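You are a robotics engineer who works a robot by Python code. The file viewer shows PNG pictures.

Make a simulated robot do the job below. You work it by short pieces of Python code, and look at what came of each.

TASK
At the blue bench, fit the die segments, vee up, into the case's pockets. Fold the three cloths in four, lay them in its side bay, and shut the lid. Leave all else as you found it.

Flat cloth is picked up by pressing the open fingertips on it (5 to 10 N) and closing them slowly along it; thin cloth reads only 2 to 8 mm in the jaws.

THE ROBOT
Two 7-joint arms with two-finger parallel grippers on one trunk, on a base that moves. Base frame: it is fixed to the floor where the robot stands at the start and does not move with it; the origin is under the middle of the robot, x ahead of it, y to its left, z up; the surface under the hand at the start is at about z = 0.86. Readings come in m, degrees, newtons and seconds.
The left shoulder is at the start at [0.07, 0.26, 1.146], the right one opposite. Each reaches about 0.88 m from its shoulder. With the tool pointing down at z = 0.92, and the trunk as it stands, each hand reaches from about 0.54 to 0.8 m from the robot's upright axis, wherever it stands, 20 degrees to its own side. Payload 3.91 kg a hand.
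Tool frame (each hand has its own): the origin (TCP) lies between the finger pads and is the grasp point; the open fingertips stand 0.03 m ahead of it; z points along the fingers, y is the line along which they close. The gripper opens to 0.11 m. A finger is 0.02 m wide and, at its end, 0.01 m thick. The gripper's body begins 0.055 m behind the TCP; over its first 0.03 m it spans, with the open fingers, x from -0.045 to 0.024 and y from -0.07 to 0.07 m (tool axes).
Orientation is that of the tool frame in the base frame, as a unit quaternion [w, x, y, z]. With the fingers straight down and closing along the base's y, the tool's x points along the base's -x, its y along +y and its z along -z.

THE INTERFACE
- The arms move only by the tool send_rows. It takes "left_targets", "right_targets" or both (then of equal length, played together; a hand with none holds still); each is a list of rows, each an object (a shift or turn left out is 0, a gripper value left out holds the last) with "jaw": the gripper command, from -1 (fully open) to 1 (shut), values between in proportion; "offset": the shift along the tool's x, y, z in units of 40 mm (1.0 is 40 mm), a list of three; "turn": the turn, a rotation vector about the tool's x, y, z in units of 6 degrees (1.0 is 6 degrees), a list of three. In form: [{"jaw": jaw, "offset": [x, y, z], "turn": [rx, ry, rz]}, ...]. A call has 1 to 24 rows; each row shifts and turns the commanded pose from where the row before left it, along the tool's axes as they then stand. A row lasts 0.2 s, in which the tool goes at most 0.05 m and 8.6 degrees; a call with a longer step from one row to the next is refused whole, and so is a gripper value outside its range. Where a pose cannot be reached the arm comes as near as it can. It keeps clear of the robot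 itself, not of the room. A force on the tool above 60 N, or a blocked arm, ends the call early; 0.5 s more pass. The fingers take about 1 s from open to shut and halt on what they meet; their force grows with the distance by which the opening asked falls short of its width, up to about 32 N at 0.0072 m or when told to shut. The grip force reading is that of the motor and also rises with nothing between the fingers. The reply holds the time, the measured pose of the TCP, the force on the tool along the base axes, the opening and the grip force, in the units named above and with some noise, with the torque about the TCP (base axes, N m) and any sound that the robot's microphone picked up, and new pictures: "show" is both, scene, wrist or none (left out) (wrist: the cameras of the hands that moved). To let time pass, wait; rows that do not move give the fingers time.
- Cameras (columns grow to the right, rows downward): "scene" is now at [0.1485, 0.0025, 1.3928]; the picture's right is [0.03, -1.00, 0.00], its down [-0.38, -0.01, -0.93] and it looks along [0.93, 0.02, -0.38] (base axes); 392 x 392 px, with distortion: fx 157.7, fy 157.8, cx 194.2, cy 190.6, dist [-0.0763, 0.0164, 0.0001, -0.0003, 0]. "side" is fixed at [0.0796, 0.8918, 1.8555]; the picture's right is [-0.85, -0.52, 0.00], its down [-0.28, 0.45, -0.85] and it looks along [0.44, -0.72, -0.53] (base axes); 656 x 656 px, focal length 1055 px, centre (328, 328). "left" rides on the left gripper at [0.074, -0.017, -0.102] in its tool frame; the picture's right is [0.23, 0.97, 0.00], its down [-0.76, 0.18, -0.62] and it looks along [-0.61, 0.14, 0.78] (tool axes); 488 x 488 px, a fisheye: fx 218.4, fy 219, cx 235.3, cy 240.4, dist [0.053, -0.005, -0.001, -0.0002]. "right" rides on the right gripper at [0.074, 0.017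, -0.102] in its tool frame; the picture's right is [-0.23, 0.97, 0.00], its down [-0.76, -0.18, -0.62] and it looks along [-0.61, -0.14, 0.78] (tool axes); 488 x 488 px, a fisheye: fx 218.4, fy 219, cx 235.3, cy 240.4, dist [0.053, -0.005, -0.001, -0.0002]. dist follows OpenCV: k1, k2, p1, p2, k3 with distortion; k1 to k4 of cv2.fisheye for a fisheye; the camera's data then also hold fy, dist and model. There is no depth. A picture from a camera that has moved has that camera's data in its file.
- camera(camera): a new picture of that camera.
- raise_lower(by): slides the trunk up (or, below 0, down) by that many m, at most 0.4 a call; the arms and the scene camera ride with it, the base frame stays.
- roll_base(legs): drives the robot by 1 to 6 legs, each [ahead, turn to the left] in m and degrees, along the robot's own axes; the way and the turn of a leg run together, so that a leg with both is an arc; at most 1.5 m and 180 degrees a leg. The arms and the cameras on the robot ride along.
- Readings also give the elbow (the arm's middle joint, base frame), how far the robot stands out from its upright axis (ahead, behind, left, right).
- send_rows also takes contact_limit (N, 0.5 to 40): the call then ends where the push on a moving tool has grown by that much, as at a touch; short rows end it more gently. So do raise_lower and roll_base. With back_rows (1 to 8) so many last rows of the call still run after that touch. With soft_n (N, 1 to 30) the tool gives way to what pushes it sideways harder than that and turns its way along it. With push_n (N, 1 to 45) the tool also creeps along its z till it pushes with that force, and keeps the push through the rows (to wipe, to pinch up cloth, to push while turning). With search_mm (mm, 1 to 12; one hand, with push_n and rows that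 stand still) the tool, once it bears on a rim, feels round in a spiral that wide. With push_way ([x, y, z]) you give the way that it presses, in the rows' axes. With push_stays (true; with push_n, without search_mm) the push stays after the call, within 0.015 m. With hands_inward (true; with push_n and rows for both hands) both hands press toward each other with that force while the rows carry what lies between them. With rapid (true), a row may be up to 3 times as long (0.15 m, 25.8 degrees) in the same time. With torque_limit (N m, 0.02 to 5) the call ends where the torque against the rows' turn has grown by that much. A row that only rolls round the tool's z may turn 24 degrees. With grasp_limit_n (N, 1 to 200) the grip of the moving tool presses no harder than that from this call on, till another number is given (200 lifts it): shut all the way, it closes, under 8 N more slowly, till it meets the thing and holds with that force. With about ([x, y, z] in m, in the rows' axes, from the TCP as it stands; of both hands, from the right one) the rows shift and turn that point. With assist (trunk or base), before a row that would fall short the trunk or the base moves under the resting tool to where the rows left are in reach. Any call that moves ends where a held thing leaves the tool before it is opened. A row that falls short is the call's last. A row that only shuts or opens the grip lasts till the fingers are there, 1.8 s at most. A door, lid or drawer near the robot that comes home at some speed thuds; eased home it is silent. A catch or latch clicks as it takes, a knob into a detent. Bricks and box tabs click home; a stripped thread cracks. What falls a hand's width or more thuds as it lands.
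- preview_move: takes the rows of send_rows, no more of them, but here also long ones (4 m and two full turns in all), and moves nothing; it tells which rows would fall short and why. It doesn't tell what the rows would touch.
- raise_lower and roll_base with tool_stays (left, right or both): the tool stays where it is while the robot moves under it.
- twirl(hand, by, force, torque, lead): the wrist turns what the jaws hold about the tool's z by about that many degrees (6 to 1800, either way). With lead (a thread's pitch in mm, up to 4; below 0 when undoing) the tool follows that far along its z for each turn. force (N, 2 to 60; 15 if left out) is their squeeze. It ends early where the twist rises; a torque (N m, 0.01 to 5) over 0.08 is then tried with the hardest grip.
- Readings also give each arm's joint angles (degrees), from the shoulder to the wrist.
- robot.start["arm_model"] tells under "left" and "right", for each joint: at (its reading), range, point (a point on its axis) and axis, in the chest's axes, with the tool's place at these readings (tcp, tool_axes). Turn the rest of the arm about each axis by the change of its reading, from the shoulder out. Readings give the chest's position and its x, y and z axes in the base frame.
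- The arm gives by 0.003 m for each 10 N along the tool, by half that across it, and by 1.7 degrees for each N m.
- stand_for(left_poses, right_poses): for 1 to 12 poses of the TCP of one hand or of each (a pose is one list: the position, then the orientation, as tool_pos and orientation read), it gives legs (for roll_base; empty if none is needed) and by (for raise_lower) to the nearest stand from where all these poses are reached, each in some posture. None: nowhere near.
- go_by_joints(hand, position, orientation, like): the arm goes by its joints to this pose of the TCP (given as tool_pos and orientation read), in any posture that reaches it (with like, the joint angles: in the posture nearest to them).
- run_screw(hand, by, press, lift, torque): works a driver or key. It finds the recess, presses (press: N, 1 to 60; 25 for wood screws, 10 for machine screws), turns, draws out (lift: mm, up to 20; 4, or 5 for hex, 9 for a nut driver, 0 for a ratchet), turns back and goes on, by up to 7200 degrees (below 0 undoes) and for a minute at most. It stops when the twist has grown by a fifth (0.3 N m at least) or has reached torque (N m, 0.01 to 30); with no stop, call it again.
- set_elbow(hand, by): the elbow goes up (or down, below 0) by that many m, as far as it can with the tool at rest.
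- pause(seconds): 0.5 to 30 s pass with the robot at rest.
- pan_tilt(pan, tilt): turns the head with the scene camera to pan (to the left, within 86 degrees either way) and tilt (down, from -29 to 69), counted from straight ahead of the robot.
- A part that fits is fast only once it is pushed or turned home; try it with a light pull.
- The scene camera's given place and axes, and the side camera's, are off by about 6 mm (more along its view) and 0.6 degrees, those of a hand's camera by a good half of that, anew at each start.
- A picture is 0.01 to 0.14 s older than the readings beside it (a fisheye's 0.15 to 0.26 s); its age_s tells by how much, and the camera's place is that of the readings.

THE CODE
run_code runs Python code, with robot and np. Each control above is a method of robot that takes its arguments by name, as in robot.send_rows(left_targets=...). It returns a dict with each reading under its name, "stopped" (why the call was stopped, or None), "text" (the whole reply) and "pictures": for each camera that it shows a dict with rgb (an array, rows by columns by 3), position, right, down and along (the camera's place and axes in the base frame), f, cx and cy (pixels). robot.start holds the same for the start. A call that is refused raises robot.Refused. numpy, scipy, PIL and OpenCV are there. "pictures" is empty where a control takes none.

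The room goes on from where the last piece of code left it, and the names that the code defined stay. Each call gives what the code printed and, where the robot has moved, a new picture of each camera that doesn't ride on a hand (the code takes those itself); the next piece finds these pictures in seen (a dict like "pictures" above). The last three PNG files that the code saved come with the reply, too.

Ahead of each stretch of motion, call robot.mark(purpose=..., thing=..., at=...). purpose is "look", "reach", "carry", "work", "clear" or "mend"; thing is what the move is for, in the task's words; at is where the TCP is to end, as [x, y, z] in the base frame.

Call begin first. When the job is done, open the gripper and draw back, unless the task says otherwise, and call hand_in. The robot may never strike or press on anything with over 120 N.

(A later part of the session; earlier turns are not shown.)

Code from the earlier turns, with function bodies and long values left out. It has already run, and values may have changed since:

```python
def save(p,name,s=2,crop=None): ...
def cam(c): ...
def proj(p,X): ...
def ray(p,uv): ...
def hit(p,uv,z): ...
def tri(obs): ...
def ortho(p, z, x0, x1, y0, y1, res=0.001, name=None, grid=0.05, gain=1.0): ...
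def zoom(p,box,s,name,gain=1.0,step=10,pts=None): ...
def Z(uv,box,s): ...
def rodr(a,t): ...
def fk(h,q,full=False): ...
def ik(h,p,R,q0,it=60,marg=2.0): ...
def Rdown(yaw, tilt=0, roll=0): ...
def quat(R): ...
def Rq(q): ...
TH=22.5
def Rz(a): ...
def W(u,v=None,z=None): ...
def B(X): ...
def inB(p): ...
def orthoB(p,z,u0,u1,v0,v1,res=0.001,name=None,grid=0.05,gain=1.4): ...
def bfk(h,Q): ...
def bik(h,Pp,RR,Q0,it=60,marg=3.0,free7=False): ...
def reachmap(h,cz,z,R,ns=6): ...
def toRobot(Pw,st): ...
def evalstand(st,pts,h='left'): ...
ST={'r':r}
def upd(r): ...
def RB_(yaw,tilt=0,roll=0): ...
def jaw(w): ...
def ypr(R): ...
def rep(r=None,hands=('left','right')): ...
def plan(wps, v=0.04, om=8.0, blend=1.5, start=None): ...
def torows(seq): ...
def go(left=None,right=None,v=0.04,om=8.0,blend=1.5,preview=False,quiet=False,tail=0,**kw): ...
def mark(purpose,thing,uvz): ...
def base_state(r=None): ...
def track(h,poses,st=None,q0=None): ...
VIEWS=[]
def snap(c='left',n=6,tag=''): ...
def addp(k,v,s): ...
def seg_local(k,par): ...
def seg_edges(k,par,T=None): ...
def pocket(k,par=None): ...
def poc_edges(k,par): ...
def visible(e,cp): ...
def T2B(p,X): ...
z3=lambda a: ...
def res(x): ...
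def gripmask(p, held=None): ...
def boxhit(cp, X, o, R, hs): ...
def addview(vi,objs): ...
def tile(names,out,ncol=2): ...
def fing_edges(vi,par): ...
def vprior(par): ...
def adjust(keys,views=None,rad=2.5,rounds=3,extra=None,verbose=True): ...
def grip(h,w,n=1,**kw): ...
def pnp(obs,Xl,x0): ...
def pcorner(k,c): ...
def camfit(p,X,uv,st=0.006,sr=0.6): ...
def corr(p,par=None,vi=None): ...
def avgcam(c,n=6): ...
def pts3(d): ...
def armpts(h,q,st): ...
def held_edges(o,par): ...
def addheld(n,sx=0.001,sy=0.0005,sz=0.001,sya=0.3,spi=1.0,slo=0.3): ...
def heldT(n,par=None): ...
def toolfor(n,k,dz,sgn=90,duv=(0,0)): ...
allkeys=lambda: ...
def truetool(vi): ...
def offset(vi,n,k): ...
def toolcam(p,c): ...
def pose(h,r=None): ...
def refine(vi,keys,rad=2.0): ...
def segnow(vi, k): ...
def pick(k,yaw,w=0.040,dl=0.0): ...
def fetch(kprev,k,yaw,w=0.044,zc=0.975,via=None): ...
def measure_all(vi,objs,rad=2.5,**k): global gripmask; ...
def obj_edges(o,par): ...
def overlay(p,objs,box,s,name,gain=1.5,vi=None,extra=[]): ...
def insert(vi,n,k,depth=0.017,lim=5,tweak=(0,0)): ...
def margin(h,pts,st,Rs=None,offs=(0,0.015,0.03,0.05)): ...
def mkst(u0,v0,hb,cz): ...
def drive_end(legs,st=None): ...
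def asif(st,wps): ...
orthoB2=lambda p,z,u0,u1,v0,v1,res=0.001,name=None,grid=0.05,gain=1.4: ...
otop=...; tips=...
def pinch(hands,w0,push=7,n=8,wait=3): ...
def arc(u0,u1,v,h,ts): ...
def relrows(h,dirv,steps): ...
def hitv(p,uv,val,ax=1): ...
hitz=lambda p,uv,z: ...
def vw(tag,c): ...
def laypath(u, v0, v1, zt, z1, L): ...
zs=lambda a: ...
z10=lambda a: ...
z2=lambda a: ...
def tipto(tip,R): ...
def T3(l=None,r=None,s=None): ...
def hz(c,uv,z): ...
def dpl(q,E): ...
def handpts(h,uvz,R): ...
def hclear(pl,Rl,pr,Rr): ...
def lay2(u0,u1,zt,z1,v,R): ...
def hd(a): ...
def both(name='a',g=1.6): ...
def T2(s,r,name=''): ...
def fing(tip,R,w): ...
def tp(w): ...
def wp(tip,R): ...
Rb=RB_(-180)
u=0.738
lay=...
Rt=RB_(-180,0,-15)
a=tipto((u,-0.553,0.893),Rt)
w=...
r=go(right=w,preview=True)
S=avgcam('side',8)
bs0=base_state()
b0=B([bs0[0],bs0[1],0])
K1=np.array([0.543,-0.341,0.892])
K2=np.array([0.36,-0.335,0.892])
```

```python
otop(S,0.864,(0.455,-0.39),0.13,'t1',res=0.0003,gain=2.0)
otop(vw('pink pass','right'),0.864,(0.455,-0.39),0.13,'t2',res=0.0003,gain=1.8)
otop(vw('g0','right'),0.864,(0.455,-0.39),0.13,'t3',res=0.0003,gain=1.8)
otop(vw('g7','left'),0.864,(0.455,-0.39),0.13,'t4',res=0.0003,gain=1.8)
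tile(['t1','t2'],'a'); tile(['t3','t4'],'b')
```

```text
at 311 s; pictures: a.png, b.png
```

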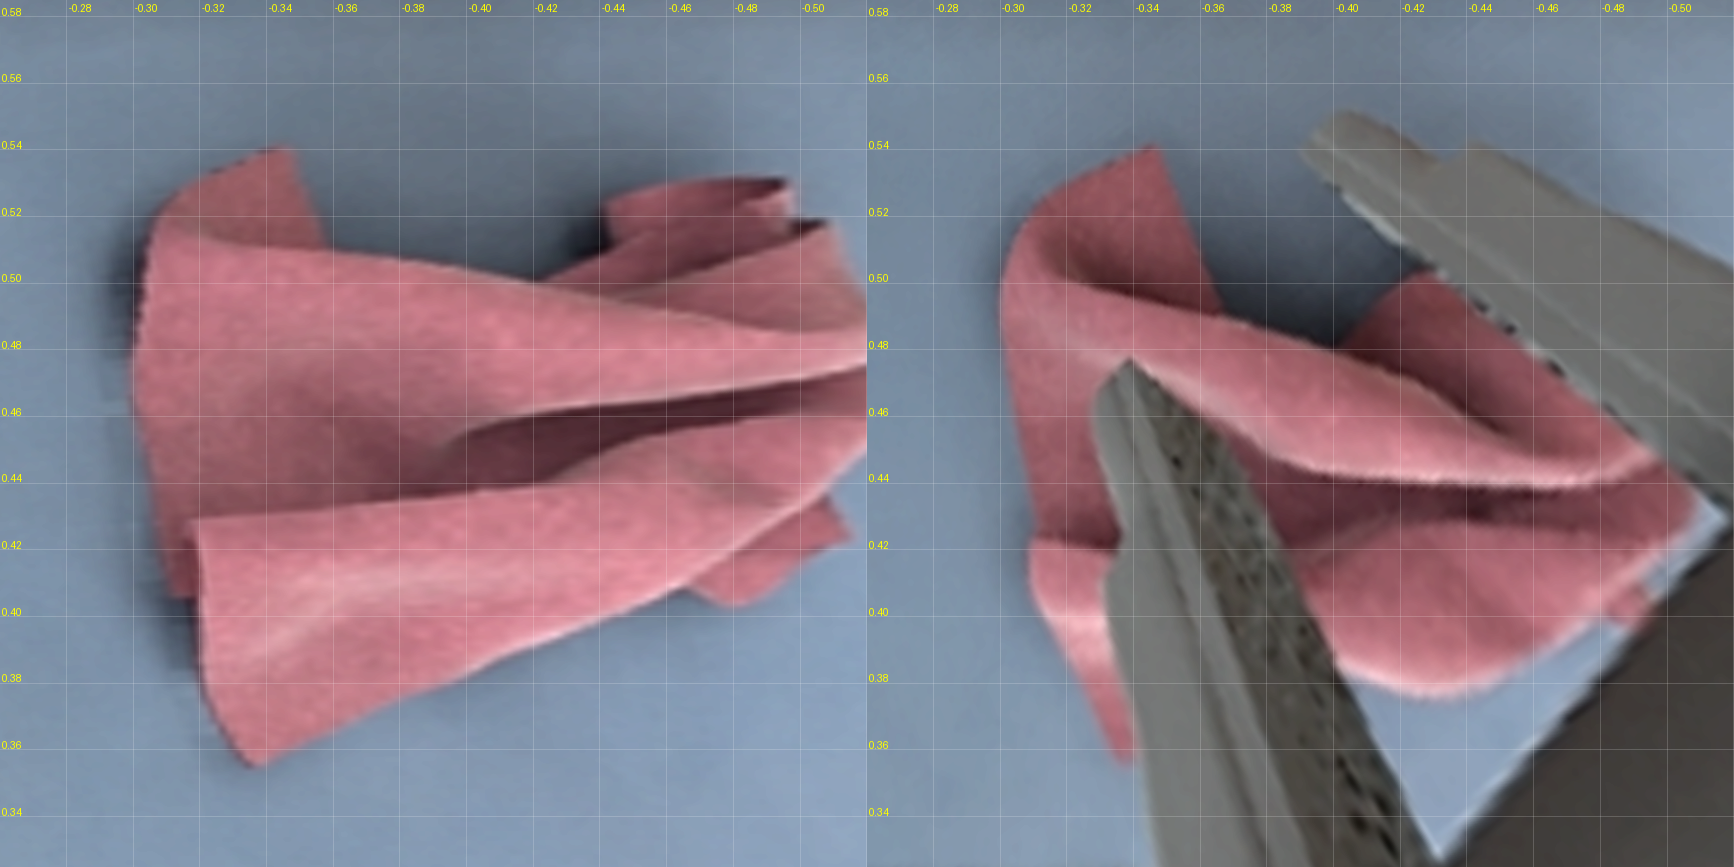

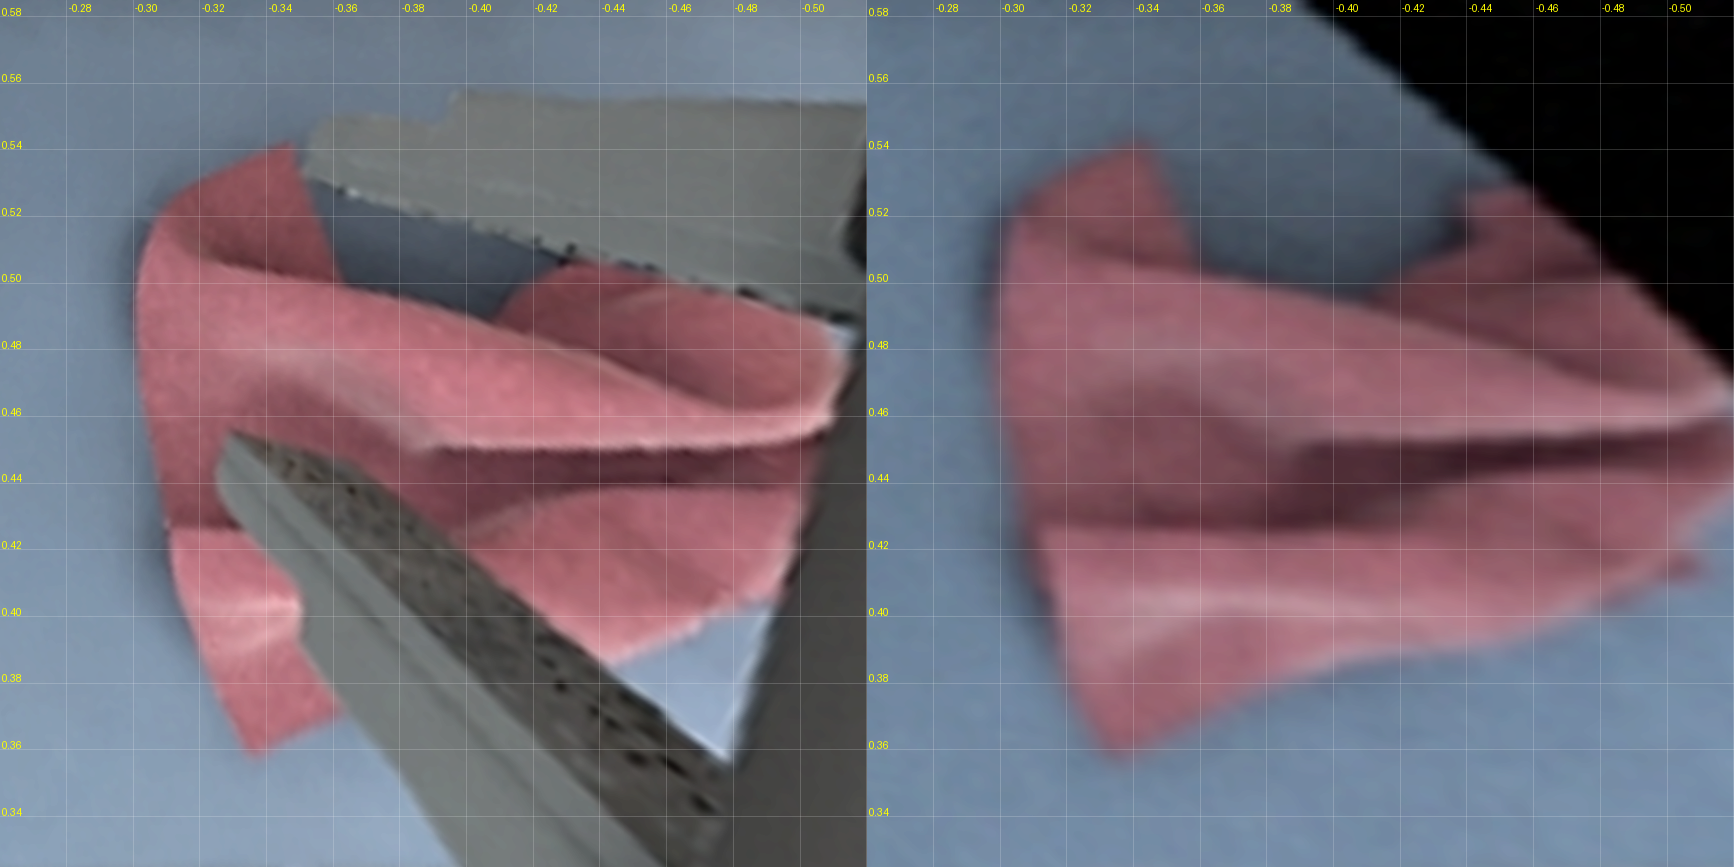

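```python
stP=mkst(b0[0],b0[1],-34.5,1.3)
pL=np.array([0.524,-0.333,0.893]); RL=RB_(-172); pR=np.array([0.379,-0.344,0.893]); RR=RB_(-222)
print(hclear(pL,RL,pR,RR))
Lh=asif(stP,[(pL+[0.005,0.004,0.095],RL,0.031)])[0]; Rh=asif(stP,[(pR+[-0.003,0,0.095],RR,0.034)])[0]
print(Lh[0],Rh[0])
Lw=[((0.53,0.31,1.05),RB_(-112),0.031),Lh]; Rw=[((0.63,-0.27,1.06),RB_(-175),0.034),Rh]
Lf=asif(stP,[(pL,RL),(pL+[0.0,0.04,0.1],RB_(-150))]); Rf=asif(stP,[(pR,RR),(pR+[0,0,0.1],RB_(-215))])
r=go(left=Lw+Lf,right=Rw+Rf,preview=True)
```

```text
0.031082712417379445
[0.58761589 0.16447544 0.988     ] [0.51388188 0.02957809 0.988     ]
23 rows; every row is in reach
at 311 s; pictures: scene, side
```

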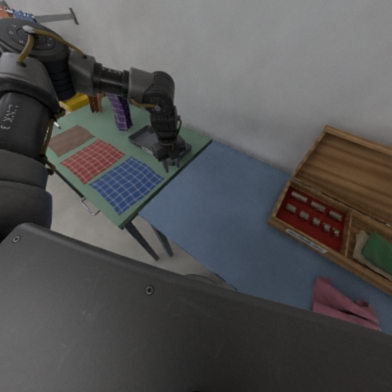

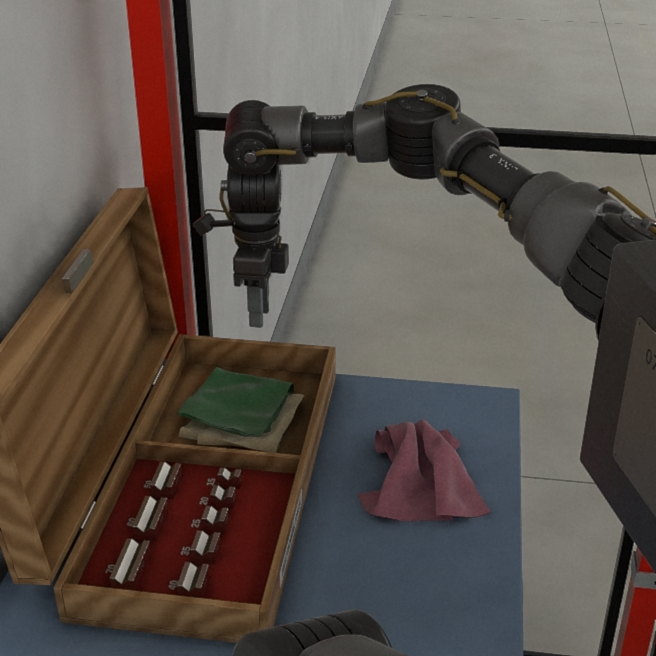

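```python
mark('reach','pink cloth',pR)
go(left=Lw,right=Rw,v=0.045)
a=armpts('right',np.array(ST['r']['right_joint angles']),stP); print({k:v.round(2) for k,v in a.items()})
if a['elbow'][1]>-0.6:
    r=upd(robot.roll_base(legs=[[0,round(stP[2]-base_state()[2],1)]])); rep(r)
    S=avgcam('side',4); VR=snap('right',5,'p1'); VL=snap('left',5,'p1')
    both(); otop(VL,0.864,(0.50,-0.35),0.08,'t1',res=0.0002,gain=1.8,polys=tips(VL)); otop(VR,0.864,(0.40,-0.35),0.08,'t2',res=0.0002,gain=1.8,polys=tips(VR)); tile(['t1','t2'],'b')
```

```text
t 314.5 stopped: None | base [0.093, 0.0137, 43.6] chest z 1.3007
  left uvz [0.5878, 0.1638, 0.9887] ypr [-116.23, 0.16, 0.01] F [0.3, 0.1, -0.7] T [-0.02, 0.02, -0.02] w 0.0314 grip 0.1 q [99, -5, -117, 79, -64, 14, 38]
  right uvz [0.5136, 0.0313, 0.9912] ypr [-166.28, 0.26, -0.32] F [0.1, -0.4, -0.3] T [0.05, -0.0, -0.01] w 0.0346 grip 0.1 q [100, 12, -114, 119, -66, -2, 22]
  >> left joints allow a turn about the tool's z of: [230.0, -140.0] | right joints allow a turn about the tool's z of: [150.0, -190.0]
{'elbow': array([ 0.28, -0.53,  1.35]), 'j5': array([ 0.38, -0.35,  1.26]), 'wrist': array([ 0.38, -0.34,  1.18]), 'cam': array([ 0.42, -0.41,  1.09])}
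t 317.5 stopped: None | base [0.0957, 0.0105, -12.5] chest z 1.3007
  left uvz [0.5267, -0.3323, 0.9881] ypr [-172.95, 0.25, 0.05] F [-0.2, -0.1, -0.7] T [0.01, -0.04, 0.0] w 0.0314 grip 0.1 q [99, -5, -117, 80, -64, 14, 38]
  right uvz [0.3752, -0.3448, 0.9916] ypr [137.46, 0.17, -0.32] F [-0.4, 0.2, 0.0] T [-0.02, -0.07, 0.0] w 0.0346 grip 0.0 q [100, 12, -114, 119, -66, -2, 22]
at 318 s; pictures: scene, side, a.png, b.png
```

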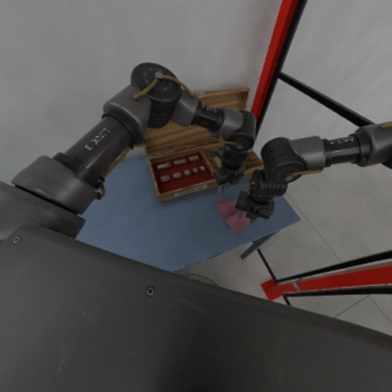

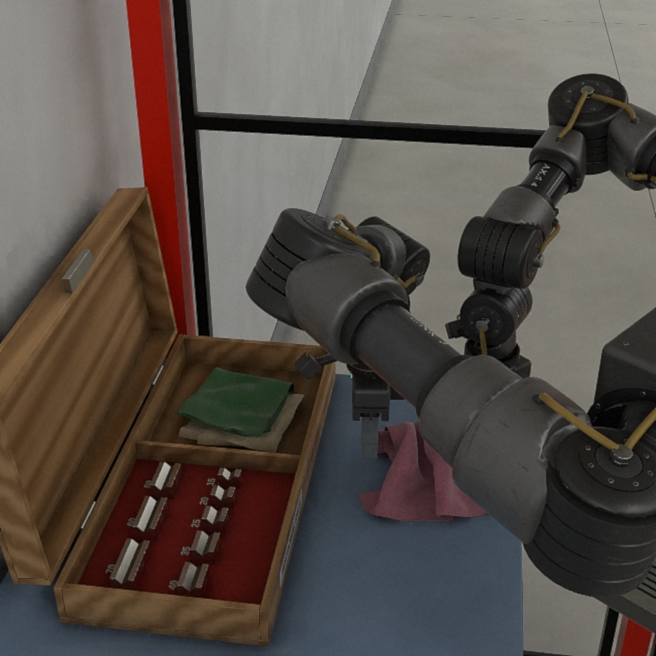

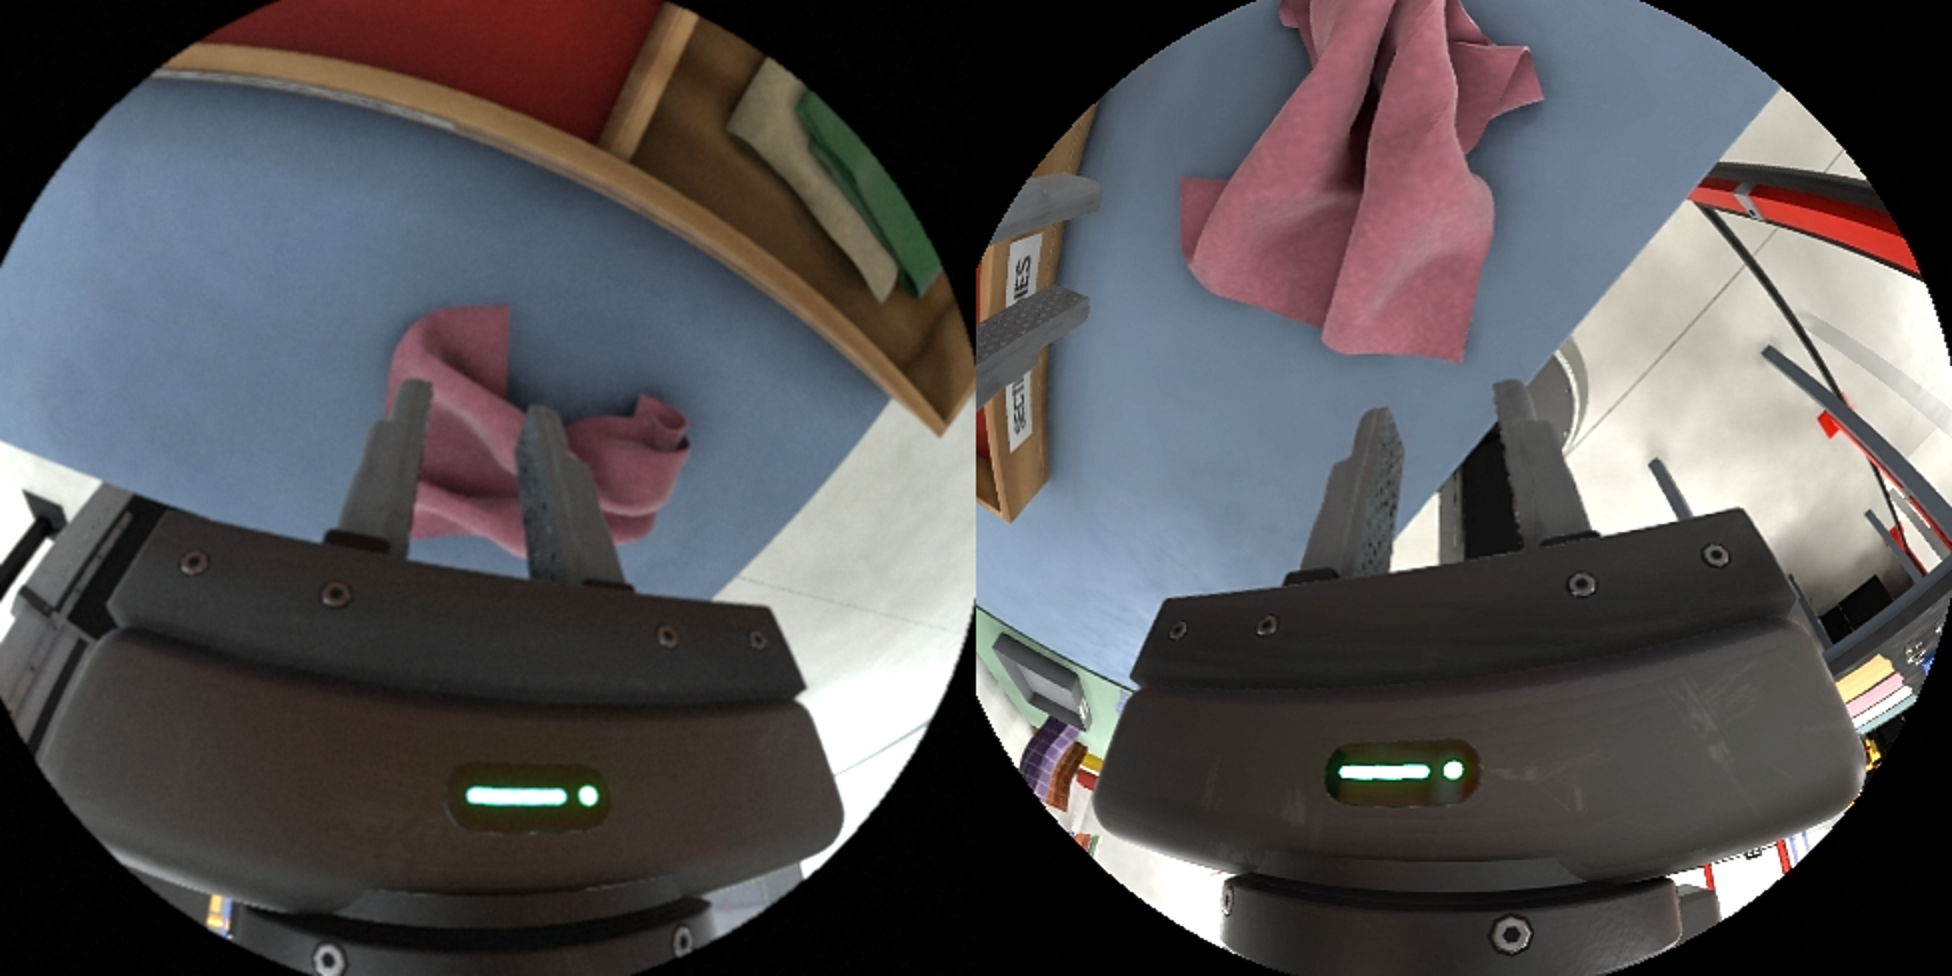

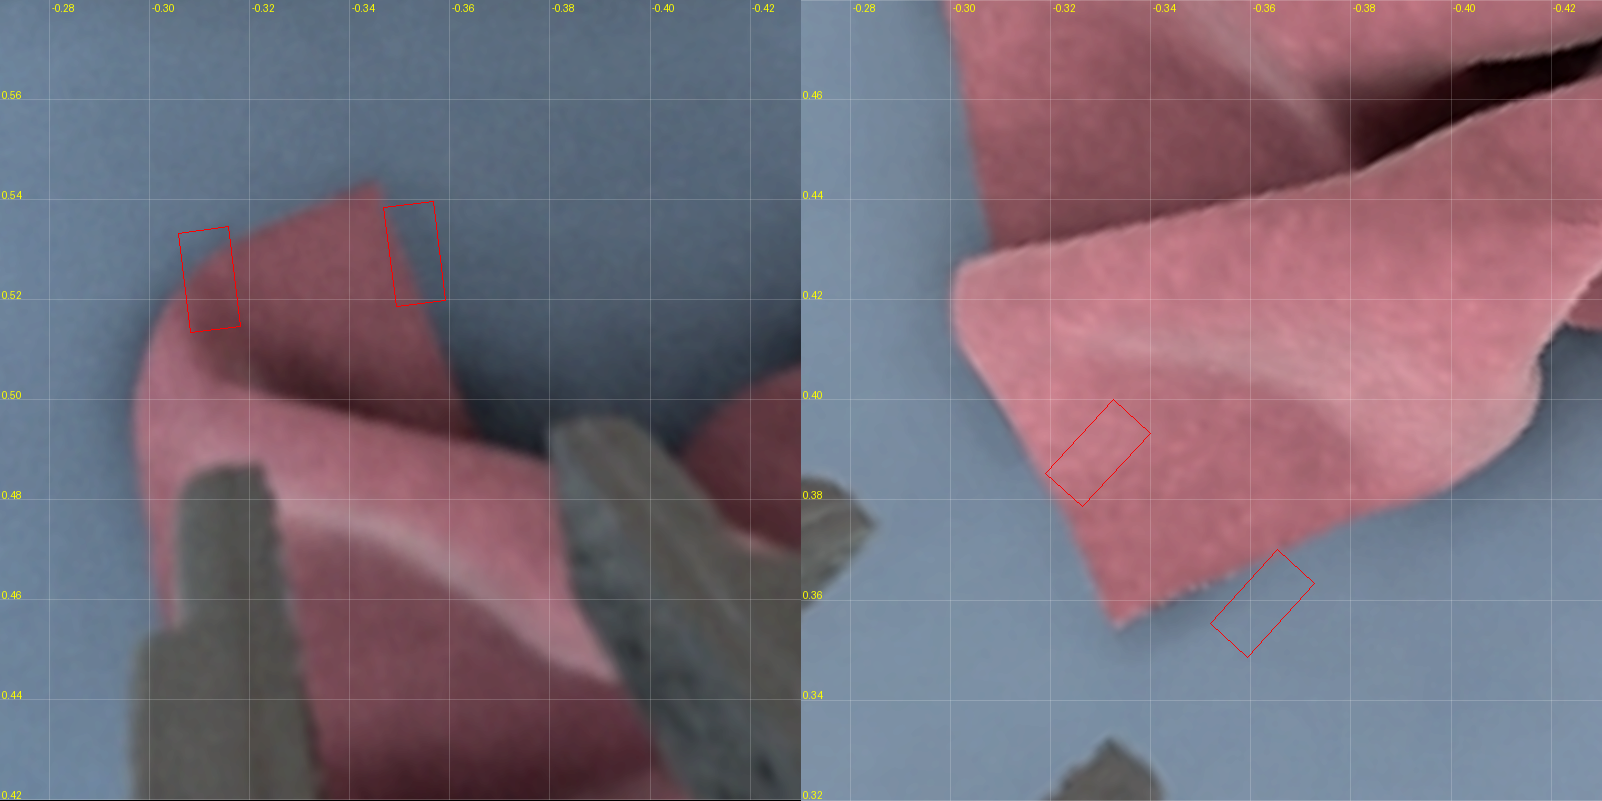

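```python
pL=np.array([0.5265,-0.3305,0.8955]); RL=RB_(-165); pR=np.array([0.379,-0.3415,0.8955]); RR=RB_(-215)
print(hclear(pL,RL,pR,RR))
Lw=[(pL+[0.002,0,0.022],RL,0.028),(pL,None,None,0.011)]; Rw=[(pR+[-0.001,0,0.022],RR,0.031),(pR,None,None,0.011)]
r=go(left=Lw,right=Rw,preview=True)
if 'every row' in r['text']:
    go(left=Lw,right=Rw,v=0.03)
    VR=snap('right',3,'p2'); VL=snap('left',3,'p2'); zoom(VL,(130,120,370,290),4,'t1',gain=1.8); zoom(VR,(110,120,350,290),4,'t2',gain=1.6); tile(['t1','t2'],'a')
```

```text
0.031315120783881455
6 rows; every row is in reach
t 319.3 stopped: None | base [0.0957, 0.0105, -12.5] chest z 1.3007
  left uvz [0.5264, -0.3306, 0.8949] ypr [-164.94, -0.15, -0.07] F [0.5, -0.3, -0.2] T [0.05, 0.08, -0.01] w 0.0283 grip 0.1 q [88, -7, -121, 71, -60, 8, 40]
  right uvz [0.38, -0.3405, 0.8963] ypr [145.21, 0.25, -0.2] F [-0.2, -0.3, 0.1] T [0.05, -0.03, -0.01] w 0.0307 grip 0.0 q [88, 10, -120, 109, -62, -11, 7]
  >> left joints allow a turn about the tool's z of: [230.0, -140.0] | right joints allow a turn about the tool's z of: [170.0, -180.0]
at 319 s; pictures: scene, side, a.png
```

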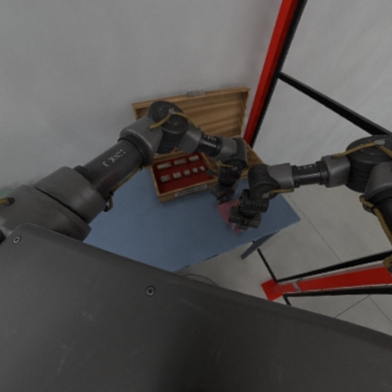

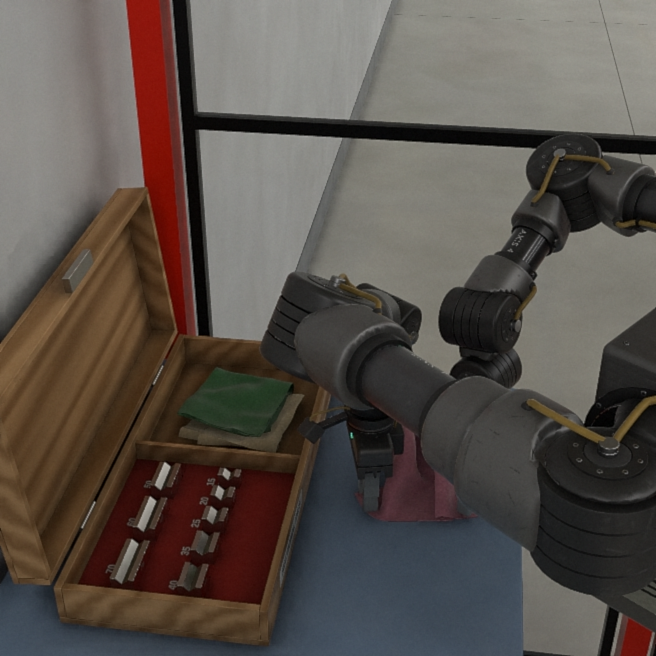

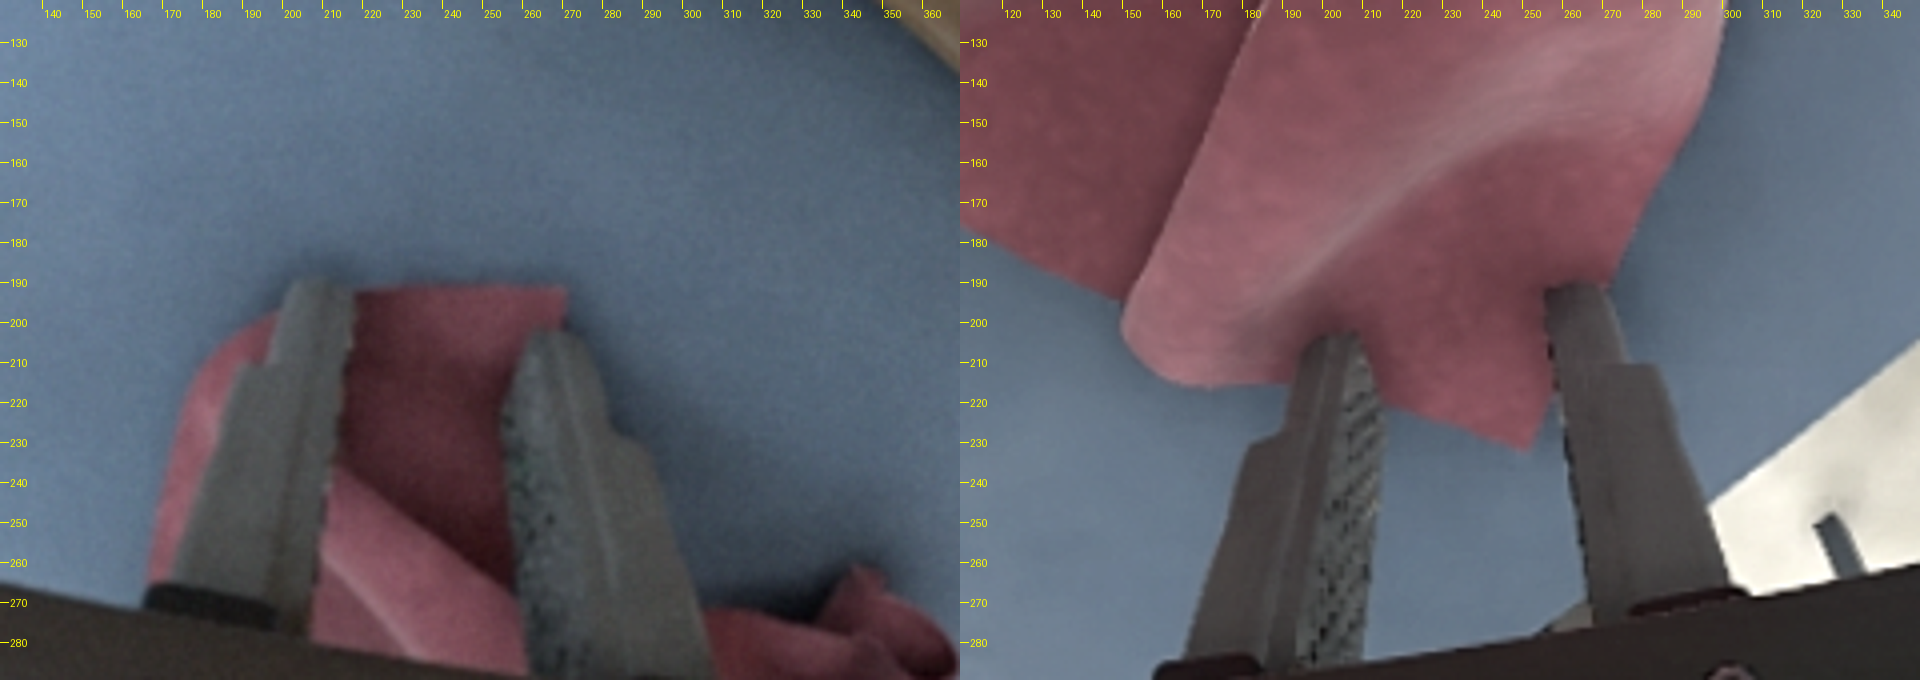

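```python
r=pinch(['left','right'],0.03,push=7,n=6,wait=2)
VR=snap('right',3,'p3'); VL=snap('left',3,'p3'); zoom(VL,(130,120,370,290),4,'t1',gain=1.8); zoom(VR,(110,120,350,290),4,'t2',gain=1.6); tile(['t1','t2'],'a')
```

```text
t 322.3 stopped: None | base [0.0957, 0.0105, -12.5] chest z 1.3007
  left uvz [0.5254, -0.331, 0.8919] ypr [-164.8, -0.04, -0.11] F [0.4, -1.4, 6.4] T [0.02, 0.05, -0.01] w 0.0021 grip 31.6 q [88, -7, -121, 70, -60, 8, 40]
  right uvz [0.3792, -0.3396, 0.8915] ypr [145.1, -0.09, -0.24] F [0.0, -1.0, 6.1] T [0.01, -0.03, -0.01] w 0.0 grip 25.4 q [88, 9, -120, 109, -62, -12, 7]
  >> left joints allow a turn about the tool's z of: [230.0, -140.0] | right joints allow a turn about the tool's z of: [170.0, -180.0]
at 322 s; pictures: scene, side, a.png
```

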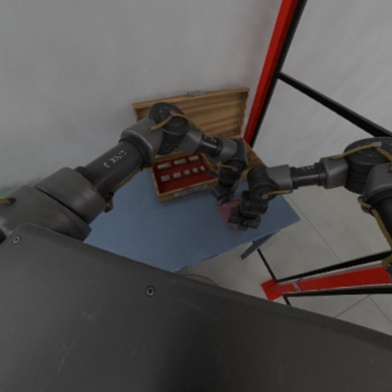

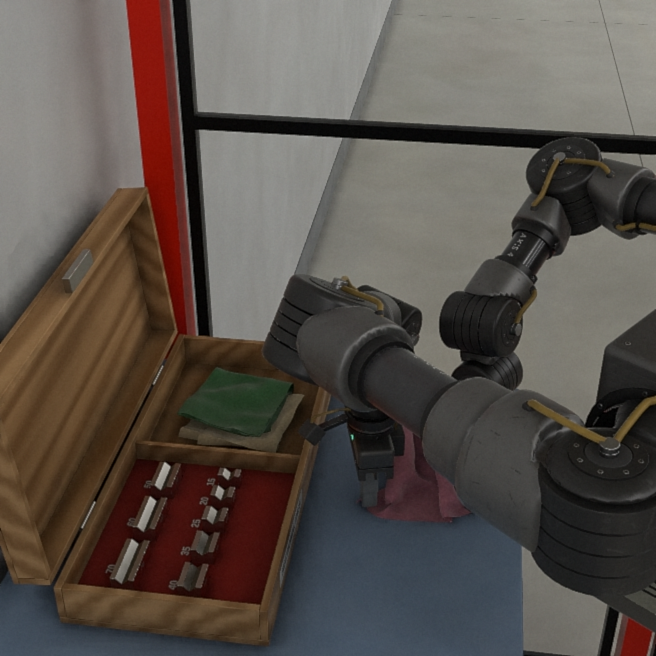

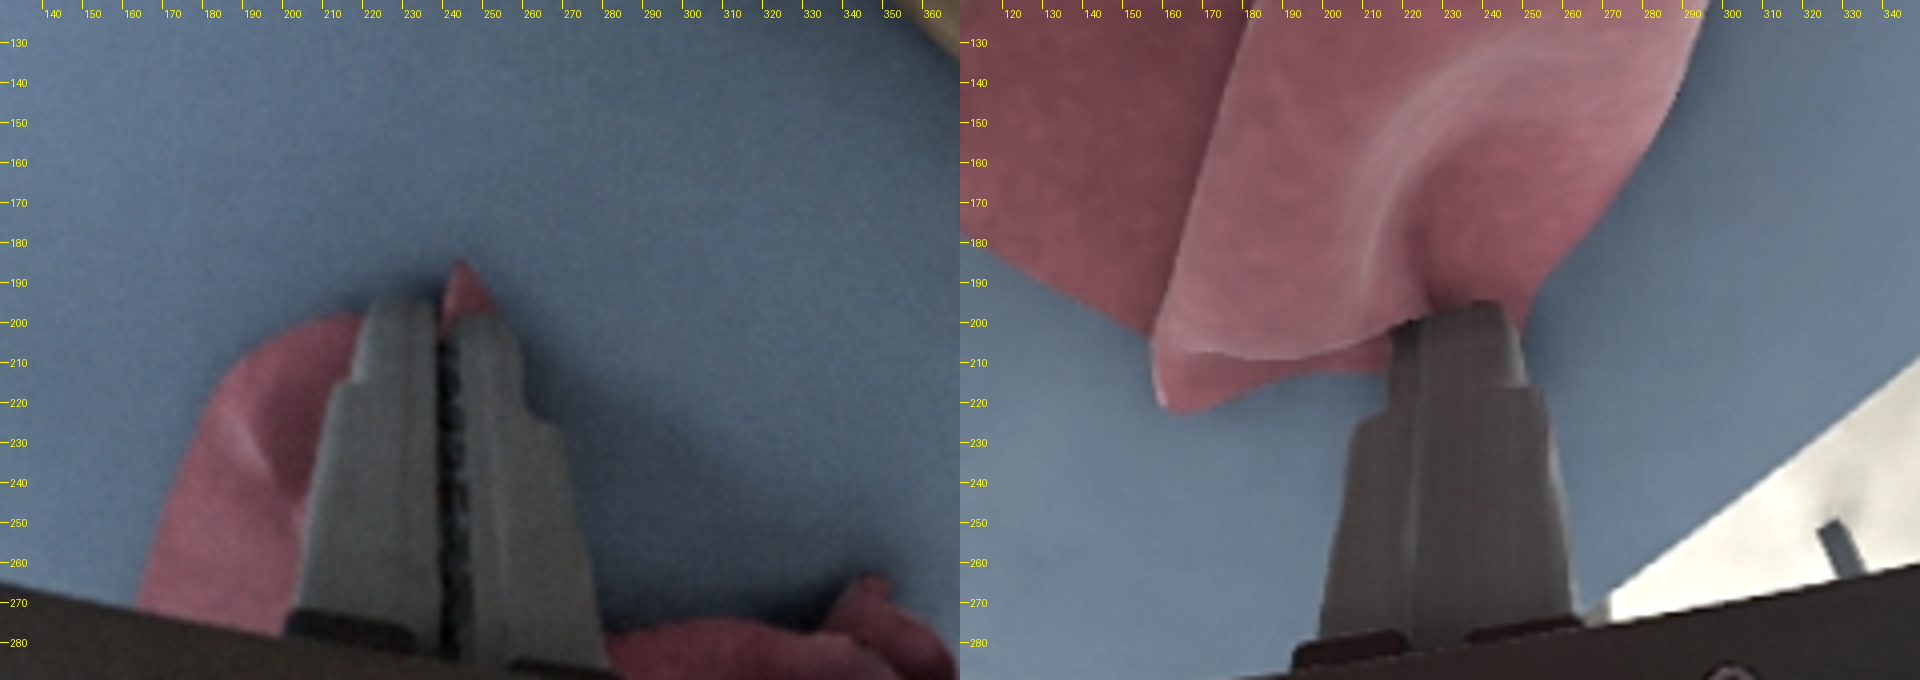

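```python
mark('mend','pink cloth',pR)
go(right=[(pR+[0,0,0.008],None,None,0.012),(pR+[0,0,0.03],None,0.038,0.008)])
VR=snap('right',5,'p4'); zoom(VR,(110,90,350,290),4,'t1',gain=1.6); otop(VR,0.864,(0.40,-0.35),0.08,'t2',res=0.0002,gain=1.8,polys=tips(VR)); tile(['t1','t2'],'a')
```

```text
t 324.0 stopped: None | base [0.0957, 0.0105, -12.5] chest z 1.3007
  right uvz [0.3799, -0.3413, 0.9236] ypr [145.1, -0.09, -0.24] F [-0.1, -0.2, -0.3] T [0.02, -0.02, -0.01] w 0.0379 grip 0.1 q [91, 10, -117, 112, -64, -9, 9]
  >> right joints allow a turn about the tool's z of: [160.0, -190.0]
at 324 s; pictures: scene, side, a.png
```

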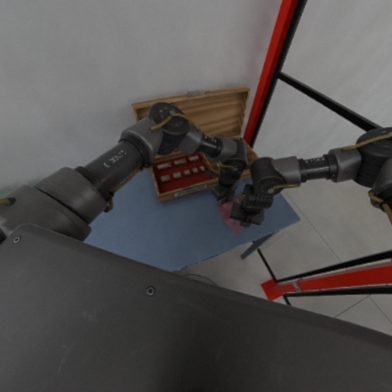

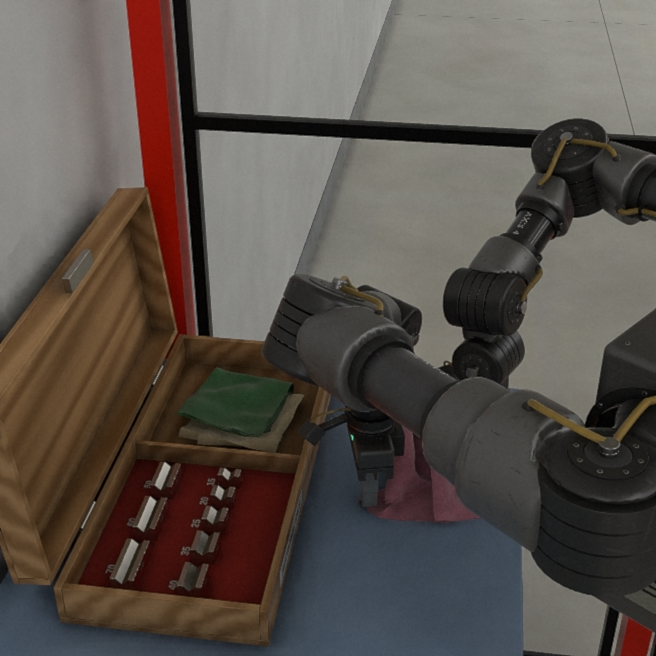

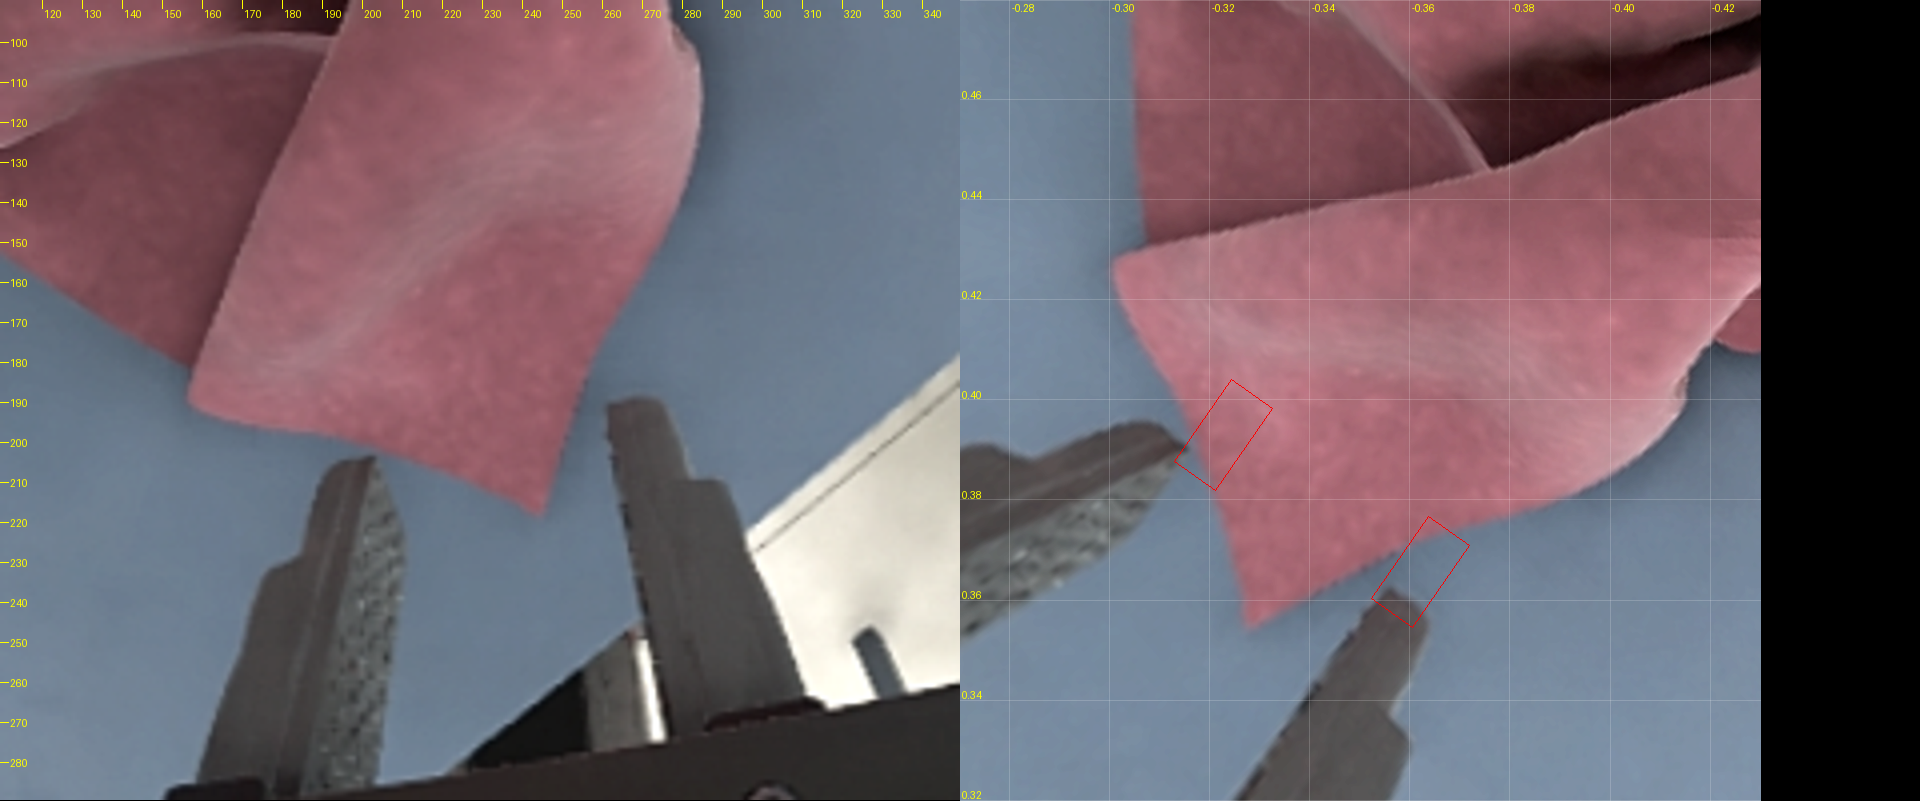

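```python
pR=np.array([0.3775,-0.3295,0.8955]); RR=RB_(-248)
print(hclear(pL,RL,pR,RR))
go(right=[(pR+[-0.001,0,0.016],RR,0.03),(pR,None,None,0.008)],v=0.02)
VR=snap('right',3,'p5'); zoom(VR,(110,120,350,290),4,'t1',gain=1.6); otop(VR,0.863,(0.39,-0.34),0.06,'t2',res=0.00018,gain=1.8,polys=tips(VR)); tile(['t1','t2'],'a')
```

```text
0.02711209339408958
t 326.1 stopped: None | base [0.0957, 0.0105, -12.5] chest z 1.3008
  right uvz [0.3773, -0.3283, 0.8964] ypr [112.11, 0.15, -0.06] F [-0.1, -0.3, -0.1] T [0.03, -0.02, -0.01] w 0.03 grip 0.1 q [86, 9, -116, 110, -66, -12, 42]
  >> right joints allow a turn about the tool's z of: [130.0, -220.0]
at 326 s; pictures: scene, side, a.png
```

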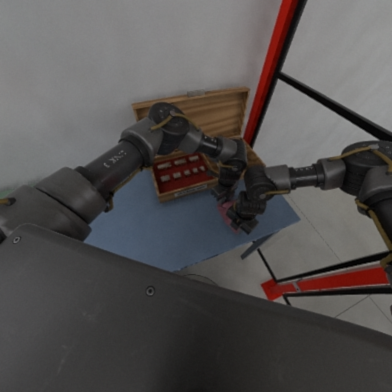

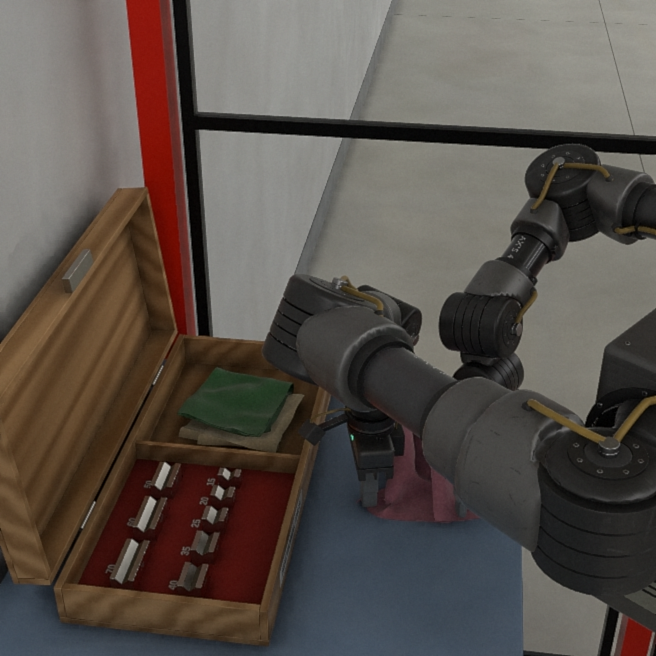

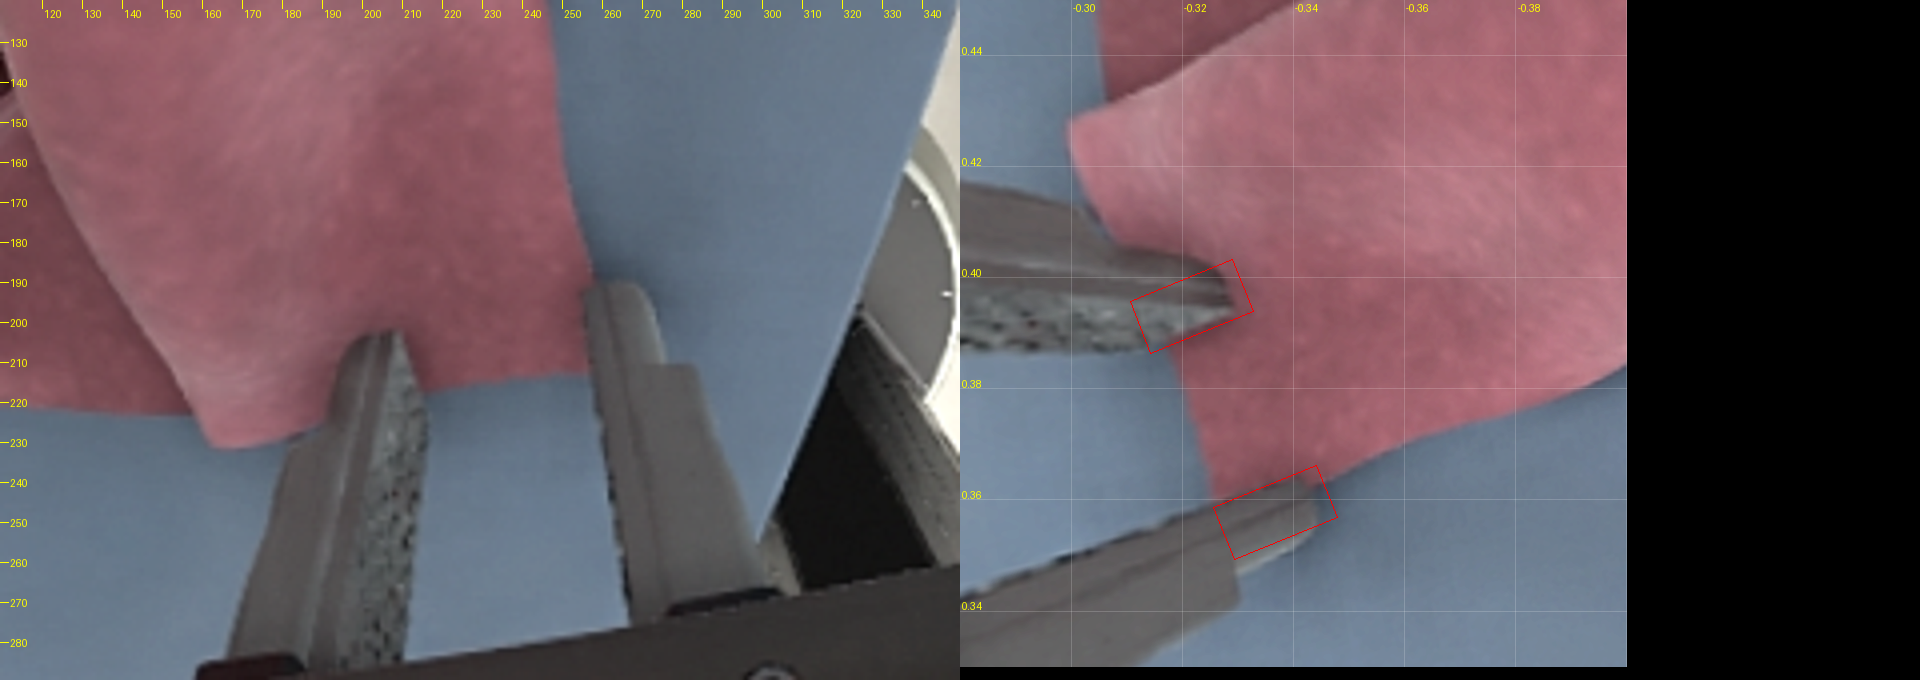

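```python
go(right=[(pR+[0.003,0.0005,-0.0015],None)],v=0.005,blend=0,quiet=True)
r=pinch(['right'],0.03,push=7,n=6,wait=3)
VR=snap('right',3,'p6'); zoom(VR,(110,120,350,290),4,'a',gain=1.6)
```

```text
t 330.2 stopped: None | base [0.0957, 0.0105, -12.5] chest z 1.3008
  right uvz [0.3824, -0.3276, 0.8914] ypr [112.11, -0.06, -0.15] F [1.0, -0.2, 6.4] T [0.01, -0.11, 0.0] w 0.0 grip 25.3 q [86, 8, -116, 108, -65, -12, 41]
  >> right joints allow a turn about the tool's z of: [130.0, -220.0]
at 330 s; pictures: scene, side, a.png
```

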